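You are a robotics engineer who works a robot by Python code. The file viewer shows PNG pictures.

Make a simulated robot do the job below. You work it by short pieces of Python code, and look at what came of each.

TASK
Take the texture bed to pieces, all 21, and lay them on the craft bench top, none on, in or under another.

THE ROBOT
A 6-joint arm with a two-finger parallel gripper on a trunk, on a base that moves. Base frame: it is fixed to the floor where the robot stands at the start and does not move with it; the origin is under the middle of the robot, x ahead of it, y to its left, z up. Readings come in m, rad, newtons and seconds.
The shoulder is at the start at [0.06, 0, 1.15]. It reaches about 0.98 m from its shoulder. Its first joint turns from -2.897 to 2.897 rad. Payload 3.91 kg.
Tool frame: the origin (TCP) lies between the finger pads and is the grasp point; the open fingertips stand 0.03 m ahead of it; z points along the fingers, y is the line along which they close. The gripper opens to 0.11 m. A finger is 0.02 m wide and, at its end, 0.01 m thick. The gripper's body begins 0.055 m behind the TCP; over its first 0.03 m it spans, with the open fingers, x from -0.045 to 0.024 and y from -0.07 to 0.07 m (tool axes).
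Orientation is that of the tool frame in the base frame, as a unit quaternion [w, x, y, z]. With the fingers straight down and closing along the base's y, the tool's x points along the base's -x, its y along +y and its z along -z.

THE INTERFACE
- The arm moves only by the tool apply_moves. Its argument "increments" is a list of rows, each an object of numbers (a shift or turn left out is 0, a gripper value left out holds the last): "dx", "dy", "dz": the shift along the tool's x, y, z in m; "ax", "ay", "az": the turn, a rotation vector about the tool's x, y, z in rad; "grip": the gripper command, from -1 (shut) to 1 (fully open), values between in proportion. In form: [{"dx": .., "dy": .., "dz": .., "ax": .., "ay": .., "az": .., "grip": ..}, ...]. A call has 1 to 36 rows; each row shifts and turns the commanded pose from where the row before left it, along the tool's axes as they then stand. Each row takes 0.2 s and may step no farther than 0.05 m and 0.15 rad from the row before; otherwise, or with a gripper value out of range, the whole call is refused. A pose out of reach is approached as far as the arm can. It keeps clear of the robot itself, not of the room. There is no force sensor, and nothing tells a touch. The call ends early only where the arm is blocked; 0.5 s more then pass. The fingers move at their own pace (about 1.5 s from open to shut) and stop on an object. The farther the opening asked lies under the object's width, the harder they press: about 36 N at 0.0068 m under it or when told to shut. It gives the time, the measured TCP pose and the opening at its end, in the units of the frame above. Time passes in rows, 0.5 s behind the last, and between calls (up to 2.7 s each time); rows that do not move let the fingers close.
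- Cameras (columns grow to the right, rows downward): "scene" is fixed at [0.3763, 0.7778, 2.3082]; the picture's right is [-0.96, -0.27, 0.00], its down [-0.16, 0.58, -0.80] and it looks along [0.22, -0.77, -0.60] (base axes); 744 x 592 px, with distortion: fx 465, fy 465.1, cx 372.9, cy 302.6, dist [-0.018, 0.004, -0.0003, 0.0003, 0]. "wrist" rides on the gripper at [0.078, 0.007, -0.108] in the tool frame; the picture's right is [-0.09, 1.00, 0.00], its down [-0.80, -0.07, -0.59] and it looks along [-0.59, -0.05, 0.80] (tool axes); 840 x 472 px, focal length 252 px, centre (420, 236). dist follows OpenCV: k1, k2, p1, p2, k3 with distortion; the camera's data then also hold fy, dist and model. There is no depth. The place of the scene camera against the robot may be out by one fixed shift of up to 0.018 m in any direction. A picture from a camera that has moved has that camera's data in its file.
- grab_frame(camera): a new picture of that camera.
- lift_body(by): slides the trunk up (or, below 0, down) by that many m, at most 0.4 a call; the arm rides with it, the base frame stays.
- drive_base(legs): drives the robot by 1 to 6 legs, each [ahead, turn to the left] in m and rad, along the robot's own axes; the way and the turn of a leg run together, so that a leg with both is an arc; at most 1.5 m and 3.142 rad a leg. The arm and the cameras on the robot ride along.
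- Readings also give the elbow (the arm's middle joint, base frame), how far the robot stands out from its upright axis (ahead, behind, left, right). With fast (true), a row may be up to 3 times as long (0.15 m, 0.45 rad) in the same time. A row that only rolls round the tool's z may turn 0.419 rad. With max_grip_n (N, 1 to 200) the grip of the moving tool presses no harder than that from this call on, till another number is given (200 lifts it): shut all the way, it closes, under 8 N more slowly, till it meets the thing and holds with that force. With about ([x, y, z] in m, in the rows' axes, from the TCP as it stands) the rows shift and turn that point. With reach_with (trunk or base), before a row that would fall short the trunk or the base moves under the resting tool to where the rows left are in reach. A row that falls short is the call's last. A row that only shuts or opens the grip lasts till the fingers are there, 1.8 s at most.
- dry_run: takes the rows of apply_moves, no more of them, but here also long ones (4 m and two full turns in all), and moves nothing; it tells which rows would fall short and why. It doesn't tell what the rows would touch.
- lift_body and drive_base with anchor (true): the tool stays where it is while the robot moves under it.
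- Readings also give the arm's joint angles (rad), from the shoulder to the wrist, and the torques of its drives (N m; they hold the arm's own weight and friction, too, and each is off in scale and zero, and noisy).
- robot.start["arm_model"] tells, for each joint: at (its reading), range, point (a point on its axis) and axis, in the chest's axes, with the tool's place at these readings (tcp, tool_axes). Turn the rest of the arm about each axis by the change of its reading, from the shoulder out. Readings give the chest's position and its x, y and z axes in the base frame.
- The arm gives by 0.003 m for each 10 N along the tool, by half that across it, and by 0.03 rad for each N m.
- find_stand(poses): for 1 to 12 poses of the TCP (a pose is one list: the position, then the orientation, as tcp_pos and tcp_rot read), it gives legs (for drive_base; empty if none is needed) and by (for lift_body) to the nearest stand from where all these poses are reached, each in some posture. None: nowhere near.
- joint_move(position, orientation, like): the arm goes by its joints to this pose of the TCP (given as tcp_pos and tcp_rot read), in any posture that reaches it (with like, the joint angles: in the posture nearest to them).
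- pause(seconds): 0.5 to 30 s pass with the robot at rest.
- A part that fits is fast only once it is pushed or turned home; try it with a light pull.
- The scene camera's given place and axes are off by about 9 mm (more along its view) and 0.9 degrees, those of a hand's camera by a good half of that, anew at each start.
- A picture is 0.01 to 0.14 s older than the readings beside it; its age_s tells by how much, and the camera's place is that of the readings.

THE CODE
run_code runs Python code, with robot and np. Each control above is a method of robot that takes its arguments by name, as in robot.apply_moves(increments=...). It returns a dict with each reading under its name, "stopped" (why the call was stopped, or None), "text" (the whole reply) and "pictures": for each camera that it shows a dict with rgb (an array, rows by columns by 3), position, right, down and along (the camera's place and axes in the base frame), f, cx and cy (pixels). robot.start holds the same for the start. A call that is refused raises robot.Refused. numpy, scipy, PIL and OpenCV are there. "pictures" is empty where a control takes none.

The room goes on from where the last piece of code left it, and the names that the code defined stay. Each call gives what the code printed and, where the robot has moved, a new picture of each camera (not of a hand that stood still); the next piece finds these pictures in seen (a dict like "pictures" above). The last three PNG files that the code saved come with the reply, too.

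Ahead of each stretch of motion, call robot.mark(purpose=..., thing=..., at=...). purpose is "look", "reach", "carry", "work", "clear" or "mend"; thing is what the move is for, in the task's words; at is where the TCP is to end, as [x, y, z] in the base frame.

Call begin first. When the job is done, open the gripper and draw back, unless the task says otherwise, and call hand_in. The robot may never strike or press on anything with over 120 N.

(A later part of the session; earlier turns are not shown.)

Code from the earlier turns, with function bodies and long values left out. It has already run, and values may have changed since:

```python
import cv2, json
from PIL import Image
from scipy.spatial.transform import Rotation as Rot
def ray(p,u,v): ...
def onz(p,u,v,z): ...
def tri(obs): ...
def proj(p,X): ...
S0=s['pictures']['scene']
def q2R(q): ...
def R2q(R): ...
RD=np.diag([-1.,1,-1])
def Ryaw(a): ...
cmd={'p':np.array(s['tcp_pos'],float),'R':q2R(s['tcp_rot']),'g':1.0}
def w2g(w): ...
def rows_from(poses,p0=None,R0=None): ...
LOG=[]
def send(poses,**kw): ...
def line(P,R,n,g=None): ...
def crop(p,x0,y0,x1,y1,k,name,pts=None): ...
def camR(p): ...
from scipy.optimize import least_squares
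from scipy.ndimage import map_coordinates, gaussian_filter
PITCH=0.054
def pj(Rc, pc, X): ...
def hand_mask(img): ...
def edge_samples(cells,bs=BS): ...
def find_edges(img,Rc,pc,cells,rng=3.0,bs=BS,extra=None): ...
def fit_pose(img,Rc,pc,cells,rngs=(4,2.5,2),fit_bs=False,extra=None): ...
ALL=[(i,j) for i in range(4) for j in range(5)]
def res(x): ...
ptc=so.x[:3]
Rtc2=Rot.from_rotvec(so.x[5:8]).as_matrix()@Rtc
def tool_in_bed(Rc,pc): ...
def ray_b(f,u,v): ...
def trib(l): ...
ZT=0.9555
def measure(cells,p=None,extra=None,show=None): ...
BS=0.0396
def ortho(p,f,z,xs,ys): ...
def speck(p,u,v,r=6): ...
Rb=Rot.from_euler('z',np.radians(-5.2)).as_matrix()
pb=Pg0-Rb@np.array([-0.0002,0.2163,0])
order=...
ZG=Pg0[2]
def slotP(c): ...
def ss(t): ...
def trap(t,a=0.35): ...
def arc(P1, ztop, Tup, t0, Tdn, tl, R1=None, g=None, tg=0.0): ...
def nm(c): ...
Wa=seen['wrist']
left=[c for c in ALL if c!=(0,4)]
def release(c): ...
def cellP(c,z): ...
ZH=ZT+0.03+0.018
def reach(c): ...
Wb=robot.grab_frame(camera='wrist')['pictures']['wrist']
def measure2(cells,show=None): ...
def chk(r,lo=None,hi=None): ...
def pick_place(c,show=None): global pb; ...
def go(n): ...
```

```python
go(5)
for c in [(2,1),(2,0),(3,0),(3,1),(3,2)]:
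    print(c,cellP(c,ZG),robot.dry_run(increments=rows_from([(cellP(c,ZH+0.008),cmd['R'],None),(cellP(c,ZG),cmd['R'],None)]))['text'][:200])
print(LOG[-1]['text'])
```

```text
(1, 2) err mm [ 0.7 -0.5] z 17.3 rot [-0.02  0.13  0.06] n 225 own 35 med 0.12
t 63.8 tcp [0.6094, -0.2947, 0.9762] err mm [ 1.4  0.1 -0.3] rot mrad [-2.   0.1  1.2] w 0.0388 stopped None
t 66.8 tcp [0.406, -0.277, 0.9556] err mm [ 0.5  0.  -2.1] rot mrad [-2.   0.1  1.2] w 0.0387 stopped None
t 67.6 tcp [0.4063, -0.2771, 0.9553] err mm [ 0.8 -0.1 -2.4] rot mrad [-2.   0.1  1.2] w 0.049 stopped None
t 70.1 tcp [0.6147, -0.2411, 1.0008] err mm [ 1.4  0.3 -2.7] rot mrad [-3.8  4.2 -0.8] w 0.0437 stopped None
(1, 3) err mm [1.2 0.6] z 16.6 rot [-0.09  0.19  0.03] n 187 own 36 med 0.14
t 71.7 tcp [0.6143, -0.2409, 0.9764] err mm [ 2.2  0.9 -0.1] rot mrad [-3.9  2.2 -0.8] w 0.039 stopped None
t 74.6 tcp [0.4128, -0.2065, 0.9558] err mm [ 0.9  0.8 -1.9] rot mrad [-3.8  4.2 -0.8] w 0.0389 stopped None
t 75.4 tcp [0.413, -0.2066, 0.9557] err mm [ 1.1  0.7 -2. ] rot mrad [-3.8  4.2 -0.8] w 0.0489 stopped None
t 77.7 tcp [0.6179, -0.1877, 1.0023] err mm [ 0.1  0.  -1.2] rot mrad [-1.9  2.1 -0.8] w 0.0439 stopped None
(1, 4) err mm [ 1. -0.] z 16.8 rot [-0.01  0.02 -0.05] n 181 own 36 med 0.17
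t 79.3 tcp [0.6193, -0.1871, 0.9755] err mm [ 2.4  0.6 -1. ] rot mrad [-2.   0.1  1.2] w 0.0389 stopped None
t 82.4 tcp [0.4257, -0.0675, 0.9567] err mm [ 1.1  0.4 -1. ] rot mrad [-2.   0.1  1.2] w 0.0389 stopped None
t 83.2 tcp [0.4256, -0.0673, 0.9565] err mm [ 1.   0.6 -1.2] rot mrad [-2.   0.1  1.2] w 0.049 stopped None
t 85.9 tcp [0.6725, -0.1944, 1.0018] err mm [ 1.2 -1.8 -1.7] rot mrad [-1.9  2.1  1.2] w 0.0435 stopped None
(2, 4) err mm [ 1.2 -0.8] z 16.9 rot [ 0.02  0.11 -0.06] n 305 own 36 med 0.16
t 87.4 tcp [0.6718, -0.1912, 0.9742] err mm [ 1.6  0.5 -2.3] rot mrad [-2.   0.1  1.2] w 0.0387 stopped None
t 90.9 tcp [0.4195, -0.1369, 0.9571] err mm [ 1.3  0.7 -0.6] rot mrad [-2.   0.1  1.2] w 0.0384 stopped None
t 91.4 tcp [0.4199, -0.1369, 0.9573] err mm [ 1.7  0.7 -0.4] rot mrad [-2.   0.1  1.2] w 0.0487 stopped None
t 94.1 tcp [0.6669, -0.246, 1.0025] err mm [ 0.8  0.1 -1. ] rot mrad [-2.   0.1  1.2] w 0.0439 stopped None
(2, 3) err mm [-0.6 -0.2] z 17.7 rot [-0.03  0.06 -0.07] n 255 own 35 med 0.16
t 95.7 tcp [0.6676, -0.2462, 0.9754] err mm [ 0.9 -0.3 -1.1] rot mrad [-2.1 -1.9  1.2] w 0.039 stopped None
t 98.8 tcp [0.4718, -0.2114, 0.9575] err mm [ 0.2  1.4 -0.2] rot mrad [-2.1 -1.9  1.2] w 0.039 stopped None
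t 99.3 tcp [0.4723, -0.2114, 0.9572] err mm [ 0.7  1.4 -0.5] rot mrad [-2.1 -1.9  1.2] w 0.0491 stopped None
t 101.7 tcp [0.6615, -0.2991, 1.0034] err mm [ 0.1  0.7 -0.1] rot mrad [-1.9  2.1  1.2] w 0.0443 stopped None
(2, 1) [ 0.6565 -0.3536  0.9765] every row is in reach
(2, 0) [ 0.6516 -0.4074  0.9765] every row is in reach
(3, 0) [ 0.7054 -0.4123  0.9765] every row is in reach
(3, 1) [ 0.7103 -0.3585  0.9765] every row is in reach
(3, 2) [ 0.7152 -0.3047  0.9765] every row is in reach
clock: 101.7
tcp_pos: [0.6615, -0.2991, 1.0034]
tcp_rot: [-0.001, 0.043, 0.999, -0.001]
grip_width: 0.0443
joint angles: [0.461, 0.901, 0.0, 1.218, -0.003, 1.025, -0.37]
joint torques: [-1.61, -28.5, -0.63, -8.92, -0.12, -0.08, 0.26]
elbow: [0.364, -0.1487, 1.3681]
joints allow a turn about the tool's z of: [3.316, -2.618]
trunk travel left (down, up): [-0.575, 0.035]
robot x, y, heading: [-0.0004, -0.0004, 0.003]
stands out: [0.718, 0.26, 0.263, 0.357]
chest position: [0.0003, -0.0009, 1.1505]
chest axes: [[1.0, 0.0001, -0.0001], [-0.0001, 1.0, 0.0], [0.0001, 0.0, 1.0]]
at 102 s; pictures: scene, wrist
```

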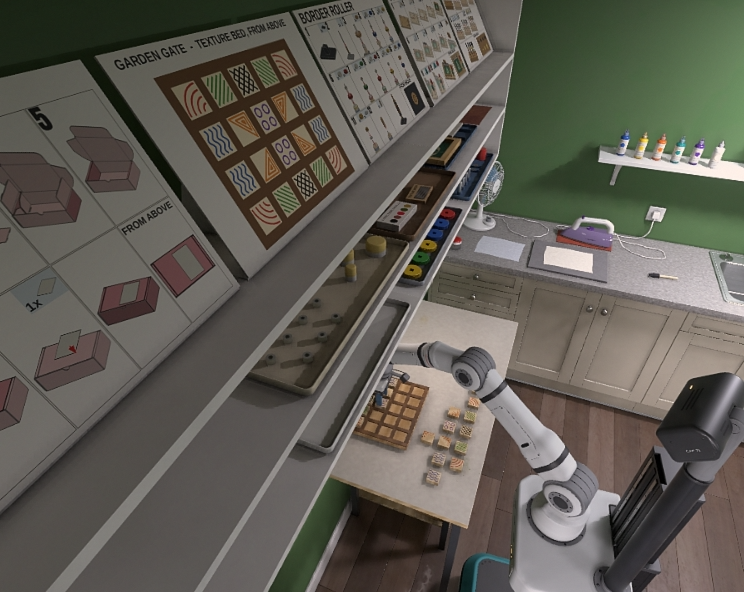

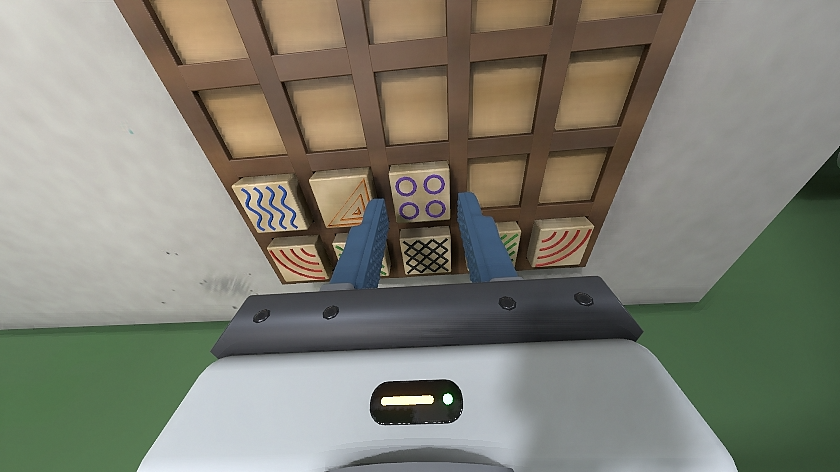

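```python
order=order[:15]+[(3,4),(3,3),(3,2),(3,1),(3,0)]
go(5)
```

```text
(2, 2) err mm [-0.8  0.6] z 18.1 rot [ 0.05  0.1  -0.05] n 221 own 35 med 0.14
t 103.3 tcp [0.6633, -0.3003, 0.9751] err mm [ 1.2  0.2 -1.4] rot mrad [-1.9  2.1  1.2] w 0.0389 stopped None
t 106.2 tcp [0.4601, -0.3511, 0.9561] err mm [ 1.1  1.1 -1.6] rot mrad [-1.9  2.1  1.2] w 0.0388 stopped None
t 107.0 tcp [0.46, -0.351, 0.956] err mm [ 1.   1.2 -1.7] rot mrad [-1.9  2.1  1.2] w 0.0488 stopped None
t 109.2 tcp [0.6587, -0.3526, 1.0005] err mm [ 2.   1.2 -3. ] rot mrad [-1.9  2.1 -0.8] w 0.0436 stopped None
(2, 1) err mm [-0.8  0.8] z 15.7 rot [ 0.05  0.28 -0.02] n 185 own 34 med 0.13
t 111.0 tcp [0.6579, -0.3539, 0.9756] err mm [ 0.4  0.8 -0.9] rot mrad [-1.9  2.1 -0.8] w 0.0388 stopped None
t 114.4 tcp [0.3931, -0.4149, 0.9564] err mm [ 0.2  1.6 -1.3] rot mrad [ 0.1  2.  -0.8] w 0.0388 stopped None
t 115.1 tcp [0.3932, -0.415, 0.9563] err mm [ 0.3  1.5 -1.4] rot mrad [ 0.1  2.  -0.8] w 0.0489 stopped None
t 117.6 tcp [0.651, -0.4083, 1.0043] err mm [-1.  -0.5  0.8] rot mrad [ 0.2  4.  -0.8] w 0.0439 stopped None
(2, 0) err mm [-2.3 -0.2] z 17.9 rot [0.18 0.31 0.04] n 186 own 35 med 0.16
t 119.9 tcp [0.6548, -0.4069, 0.9767] err mm [0.4 0.9 0.2] rot mrad [ 0.1  2.  -0.8] w 0.0388 stopped None
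t 123.2 tcp [0.3866, -0.4836, 0.9566] err mm [ 0.1  2.6 -1.1] rot mrad [ 0.1  2.  -0.8] w 0.0388 stopped None
t 124.0 tcp [0.3868, -0.4835, 0.9567] err mm [ 0.3  2.7 -1. ] rot mrad [ 0.1  2.  -0.8] w 0.0488 stopped None
t 128.1 tcp [0.728, -0.1975, 1.0015] err mm [ 1.9  0.1 -2. ] rot mrad [-1.9  2.1 -0.8] w 0.0437 stopped None
(3, 4) err mm [2.  0.5] z 17.3 rot [ 0.02 -0.09 -0.  ] n 161 own 36 med 0.14
t 130.0 tcp [0.7275, -0.1981, 0.9749] err mm [ 3.4 -0.2 -1.6] rot mrad [ 0.1  2.  -0.8] w 0.0386 stopped None
t 133.3 tcp [0.4868, -0.0716, 0.9572] err mm [ 2.5  1.7 -0.5] rot mrad [ 0.2  4.  -0.8] w 0.0386 stopped None
t 134.1 tcp [0.4869, -0.0716, 0.9573] err mm [ 2.6  1.7 -0.4] rot mrad [-1.9  2.1 -0.8] w 0.0489 stopped None
t 137.2 tcp [0.7248, -0.2502, 1.0018] err mm [ 4.2  1.3 -1.7] rot mrad [ 0.2  4.  -0.8] w 0.0439 stopped None
(3, 3) err mm [2.1 1.3] z 16.4 rot [-0.06 -0.02 -0.04] n 133 own 36 med 0.17
t 138.7 tcp [0.7205, -0.2508, 0.9766] err mm [2.1 1.8 0.1] rot mrad [ 0.2  4.  -0.8] w 0.0392 stopped None
t 142.1 tcp [0.4811, -0.1415, 0.9587] err mm [3.1 1.5 1. ] rot mrad [ 0.1  2.  -0.8] w 0.0389 stopped None
t 142.7 tcp [0.4812, -0.1416, 0.9584] err mm [3.2 1.4 0.7] rot mrad [ 0.1  2.  -0.8] w 0.0488 stopped None
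t 145.6 tcp [0.7168, -0.3044, 1.0031] err mm [ 1.8  1.2 -0.4] rot mrad [ 0.1  2.  -0.8] w 0.0439 stopped None
at 146 s; pictures: scene, wrist
```

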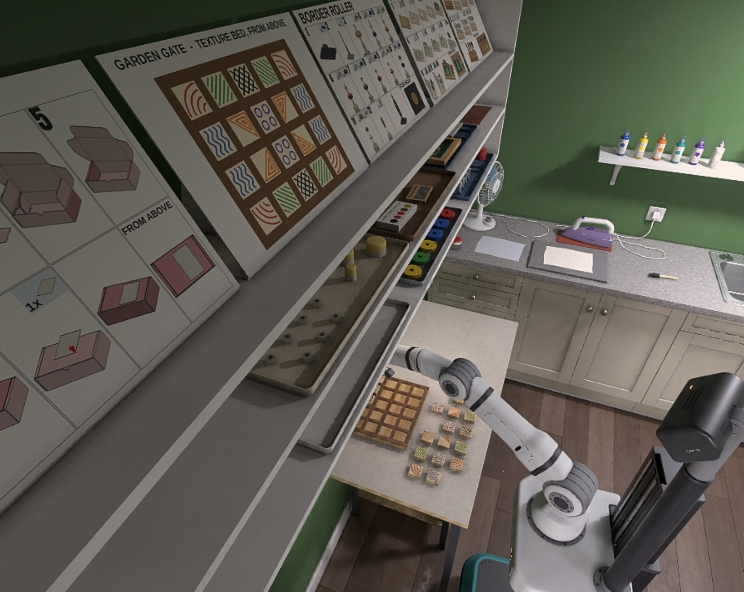

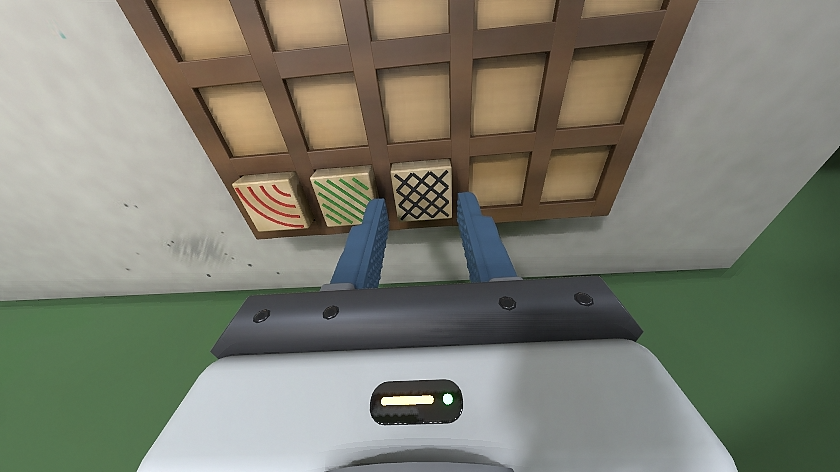

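```python
go(1)
pick_place((3,1))
c=(3,0)
Rl=cmd['R']@Rot.from_euler('y',np.radians(-6)).as_matrix()
print('finger dir',Rl[:,2]);assert Rl[0,2]>0
off=np.array([-0.03*Rl[0,2],-0.03*Rl[1,2],0])
robot.mark(purpose='reach',thing=nm(c),at=[float(v) for v in cellP(c,ZG)+off])
path=arc(cellP(c,ZH)+off,ZH+0.008,1.0,0.4,0.8,0.1,R1=Rl,g=w2g(0.049))
print(robot.dry_run(increments=rows_from(path))['text'])
chk(send(path))
m=measure2(left,'a.png');print(m['tip'],m['rot'],m['n'],m['med'])
```

```text
(3, 2) err mm [ 0.7 -0.8] z 17.4 rot [-0.11 -0.04 -0.1 ] n 97 own 36 med 0.12
t 147.1 tcp [0.7168, -0.3044, 0.9764] err mm [ 2.4  0.4 -0.1] rot mrad [ 0.2  4.  -0.8] w 0.0388 stopped None
t 150.3 tcp [0.468, -0.2812, 0.9577] err mm [2.7 1.3 0. ] rot mrad [ 2.  -0.1 -0.8] w 0.039 stopped None
t 151.1 tcp [0.4681, -0.2811, 0.9582] err mm [2.8 1.4 0.5] rot mrad [ 2.  -0.1 -0.8] w 0.0488 stopped None
t 153.8 tcp [0.711, -0.3588, 1.0031] err mm [ 1.   0.3 -0.4] rot mrad [ 2.1  1.9 -0.8] w 0.0439 stopped None
(3, 1) err mm [-0.5 -0.2] z 17.1 rot [-0.01 -0.01 -0.12] n 59 own 35 med 0.14
t 156.0 tcp [0.7122, -0.3591, 0.9752] err mm [ 1.7 -0.1 -1.3] rot mrad [ 2.  -0.1 -0.8] w 0.0384 stopped None
t 159.5 tcp [0.454, -0.4206, 0.9565] err mm [ 1.4  1.3 -1.2] rot mrad [ 2.  -0.1 -0.8] w 0.0384 stopped None
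t 160.0 tcp [0.4558, -0.4214, 0.9563] err mm [ 3.2  0.5 -1.4] rot mrad [ 2.  -0.1 -0.8] w 0.049 stopped None
finger dir [ 0.1041 -0.0091 -0.9945]
every row is in reach
t 162.7 tcp [0.7039, -0.412, 1.0035] err mm [1.8 0.6 0. ] rot mrad [0.6 4.6 3.2] w 0.049 stopped None
[ 0.1619 -0.0003  0.0179] [ 0.0071 -6.0517 -0.0698] 36 0.07221288613308494
at 163 s; pictures: scene, wrist, a.png
```

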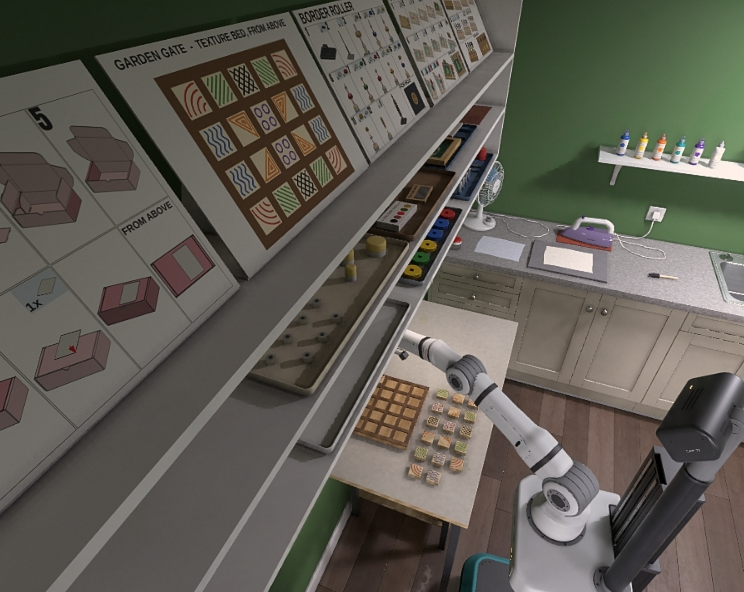

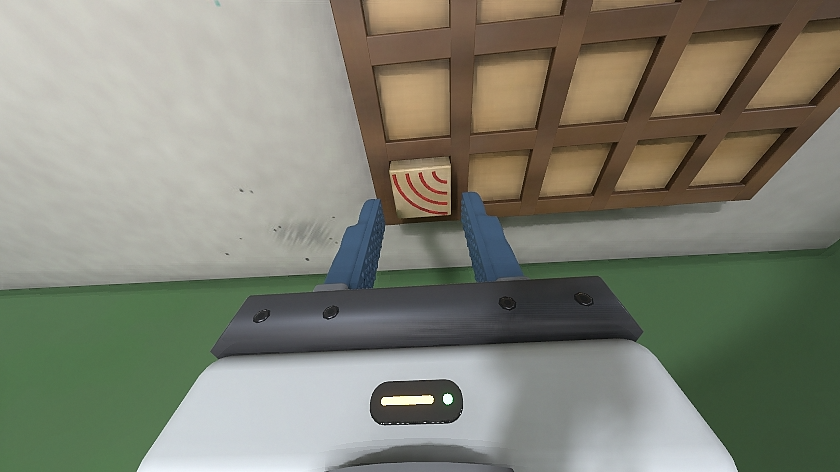

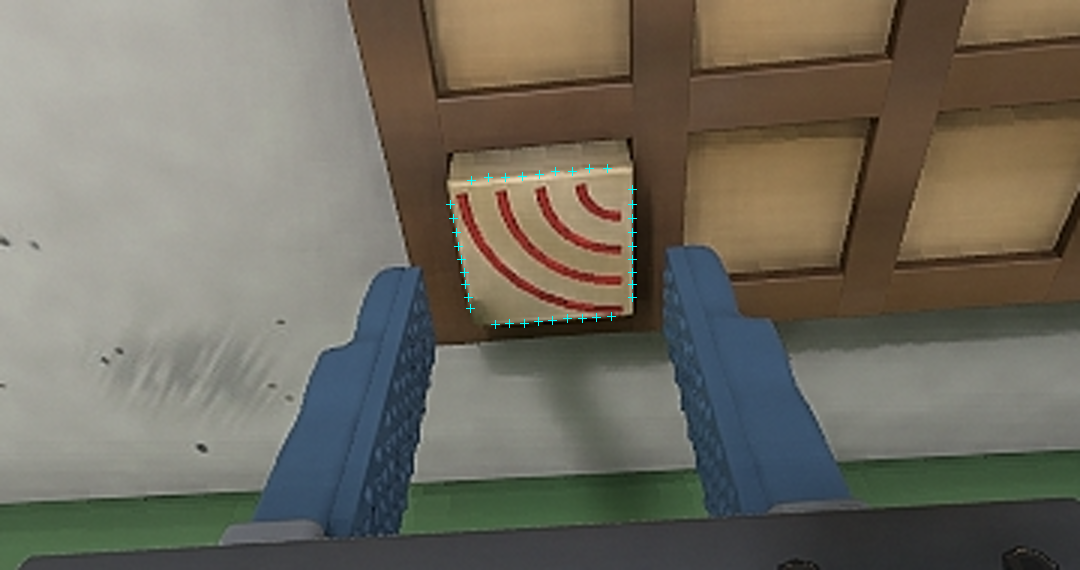

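```python
P0=cmd['p'].copy();R=cmd['R'];G=P0.copy();G[2]=ZG+0.0006
poses=[(P0+(G-P0)*b,R,None) for b in (0.22,0.58,0.88,1,1)]+[(G,R,w2g(0.032))]
chk(send(poses),0.037,0.041)
S=slotP(c)+off+[0,0,0.0006]
robot.mark(purpose='carry',thing=nm(c),at=[float(v) for v in S])
chk(send(arc(S,ZG+0.036,0.9,0.55,1.2,0.6)),0.037,0.041)
left.remove(c)
chk(release(c),0.046,0.052)
E=np.array([0.35,-0.45,1.16])
robot.mark(purpose='clear',thing='texture bed pieces',at=[float(v) for v in E])
path=arc(E,E[2],1.8,0.4,0.2,0.4,R1=Ryaw(np.radians(-5)),g=1.0,tg=0.6)
print(robot.dry_run(increments=rows_from(path))['text'])
r=send(path)
```

```text
t 164.3 tcp [0.7044, -0.4134, 0.9772] err mm [ 2.3 -0.8  0.1] rot mrad [0.6 4.6 3.2] w 0.039 stopped None
t 167.7 tcp [0.4444, -0.4921, 0.959] err mm [ 1.3 -0.8  0.7] rot mrad [0.6 4.6 3.2] w 0.0387 stopped None
t 168.2 tcp [0.4443, -0.4923, 0.9587] err mm [ 1.2 -1.   0.4] rot mrad [0.6 4.6 3.2] w 0.0486 stopped None
every row is in reach
t 170.3 tcp [0.3502, -0.4488, 1.1587] err mm [ 0.2  1.2 -1.3] rot mrad [-4.   0.2 -2.8] w 0.1098 stopped None
at 170 s; pictures: scene, wrist
```

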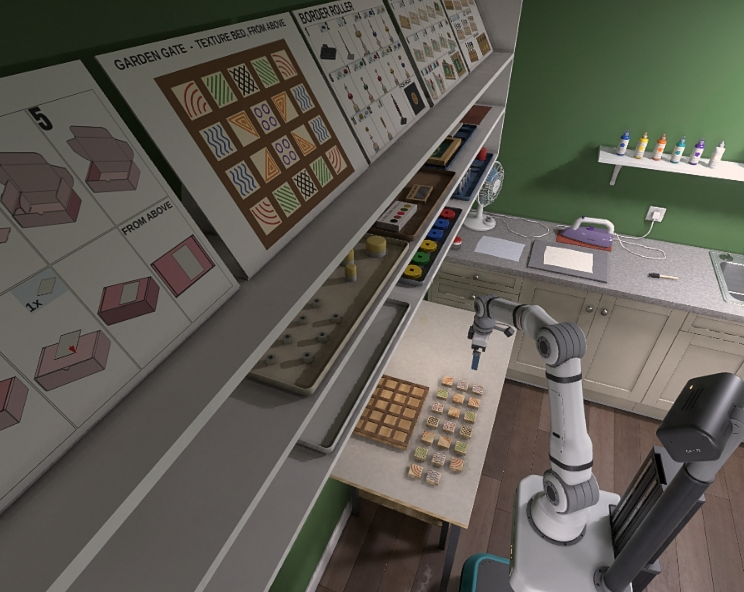

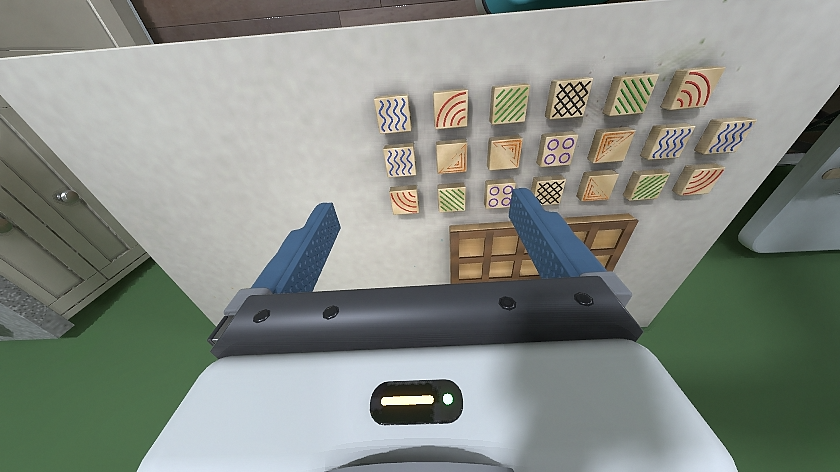

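```python
Sf=seen['scene']
d=np.abs(gaussian_filter(Sf['rgb'].astype(float),(1,1,0))-gaussian_filter(S0['rgb'].astype(float),(1,1,0))).max(2)
Image.fromarray(np.clip(d*5,0,255).astype(np.uint8)).save('a.png')
crop(Sf,340,355,510,505,6,'b.png')
```

```text
at 170 s; pictures: a.png, b.png
```

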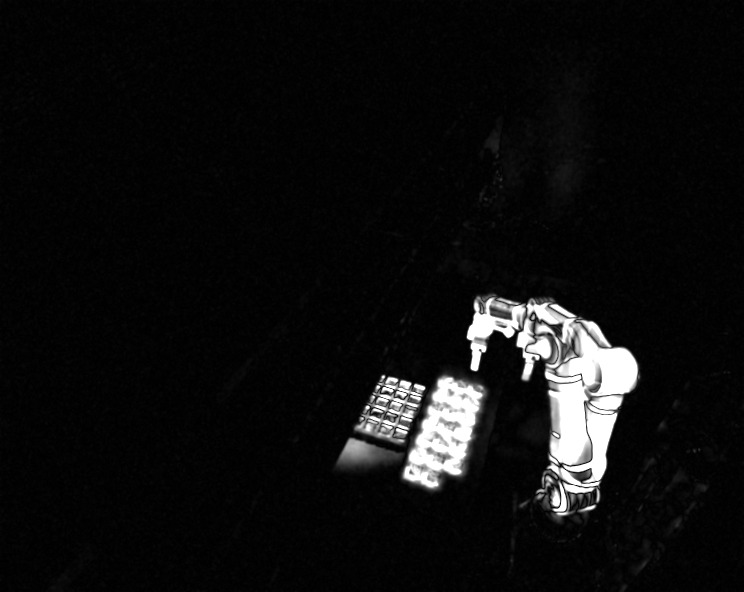

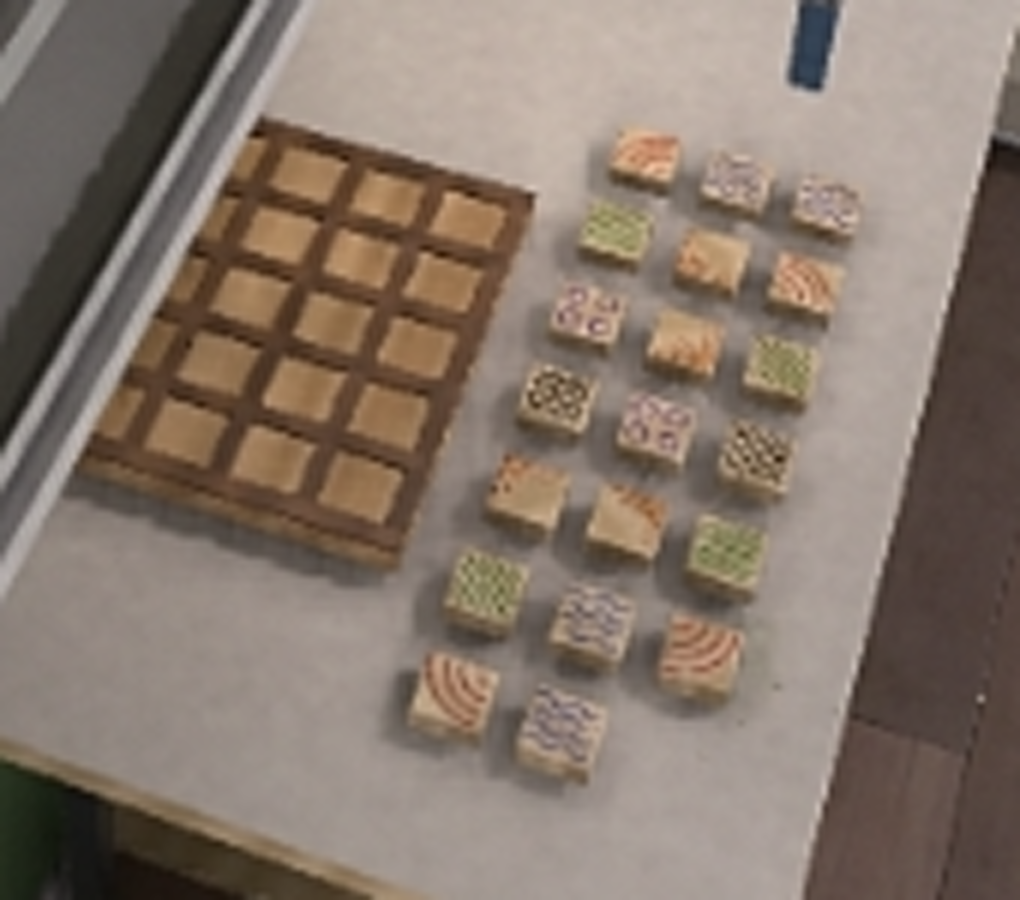

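Request:
hand_in()

```text
Handed in.
```

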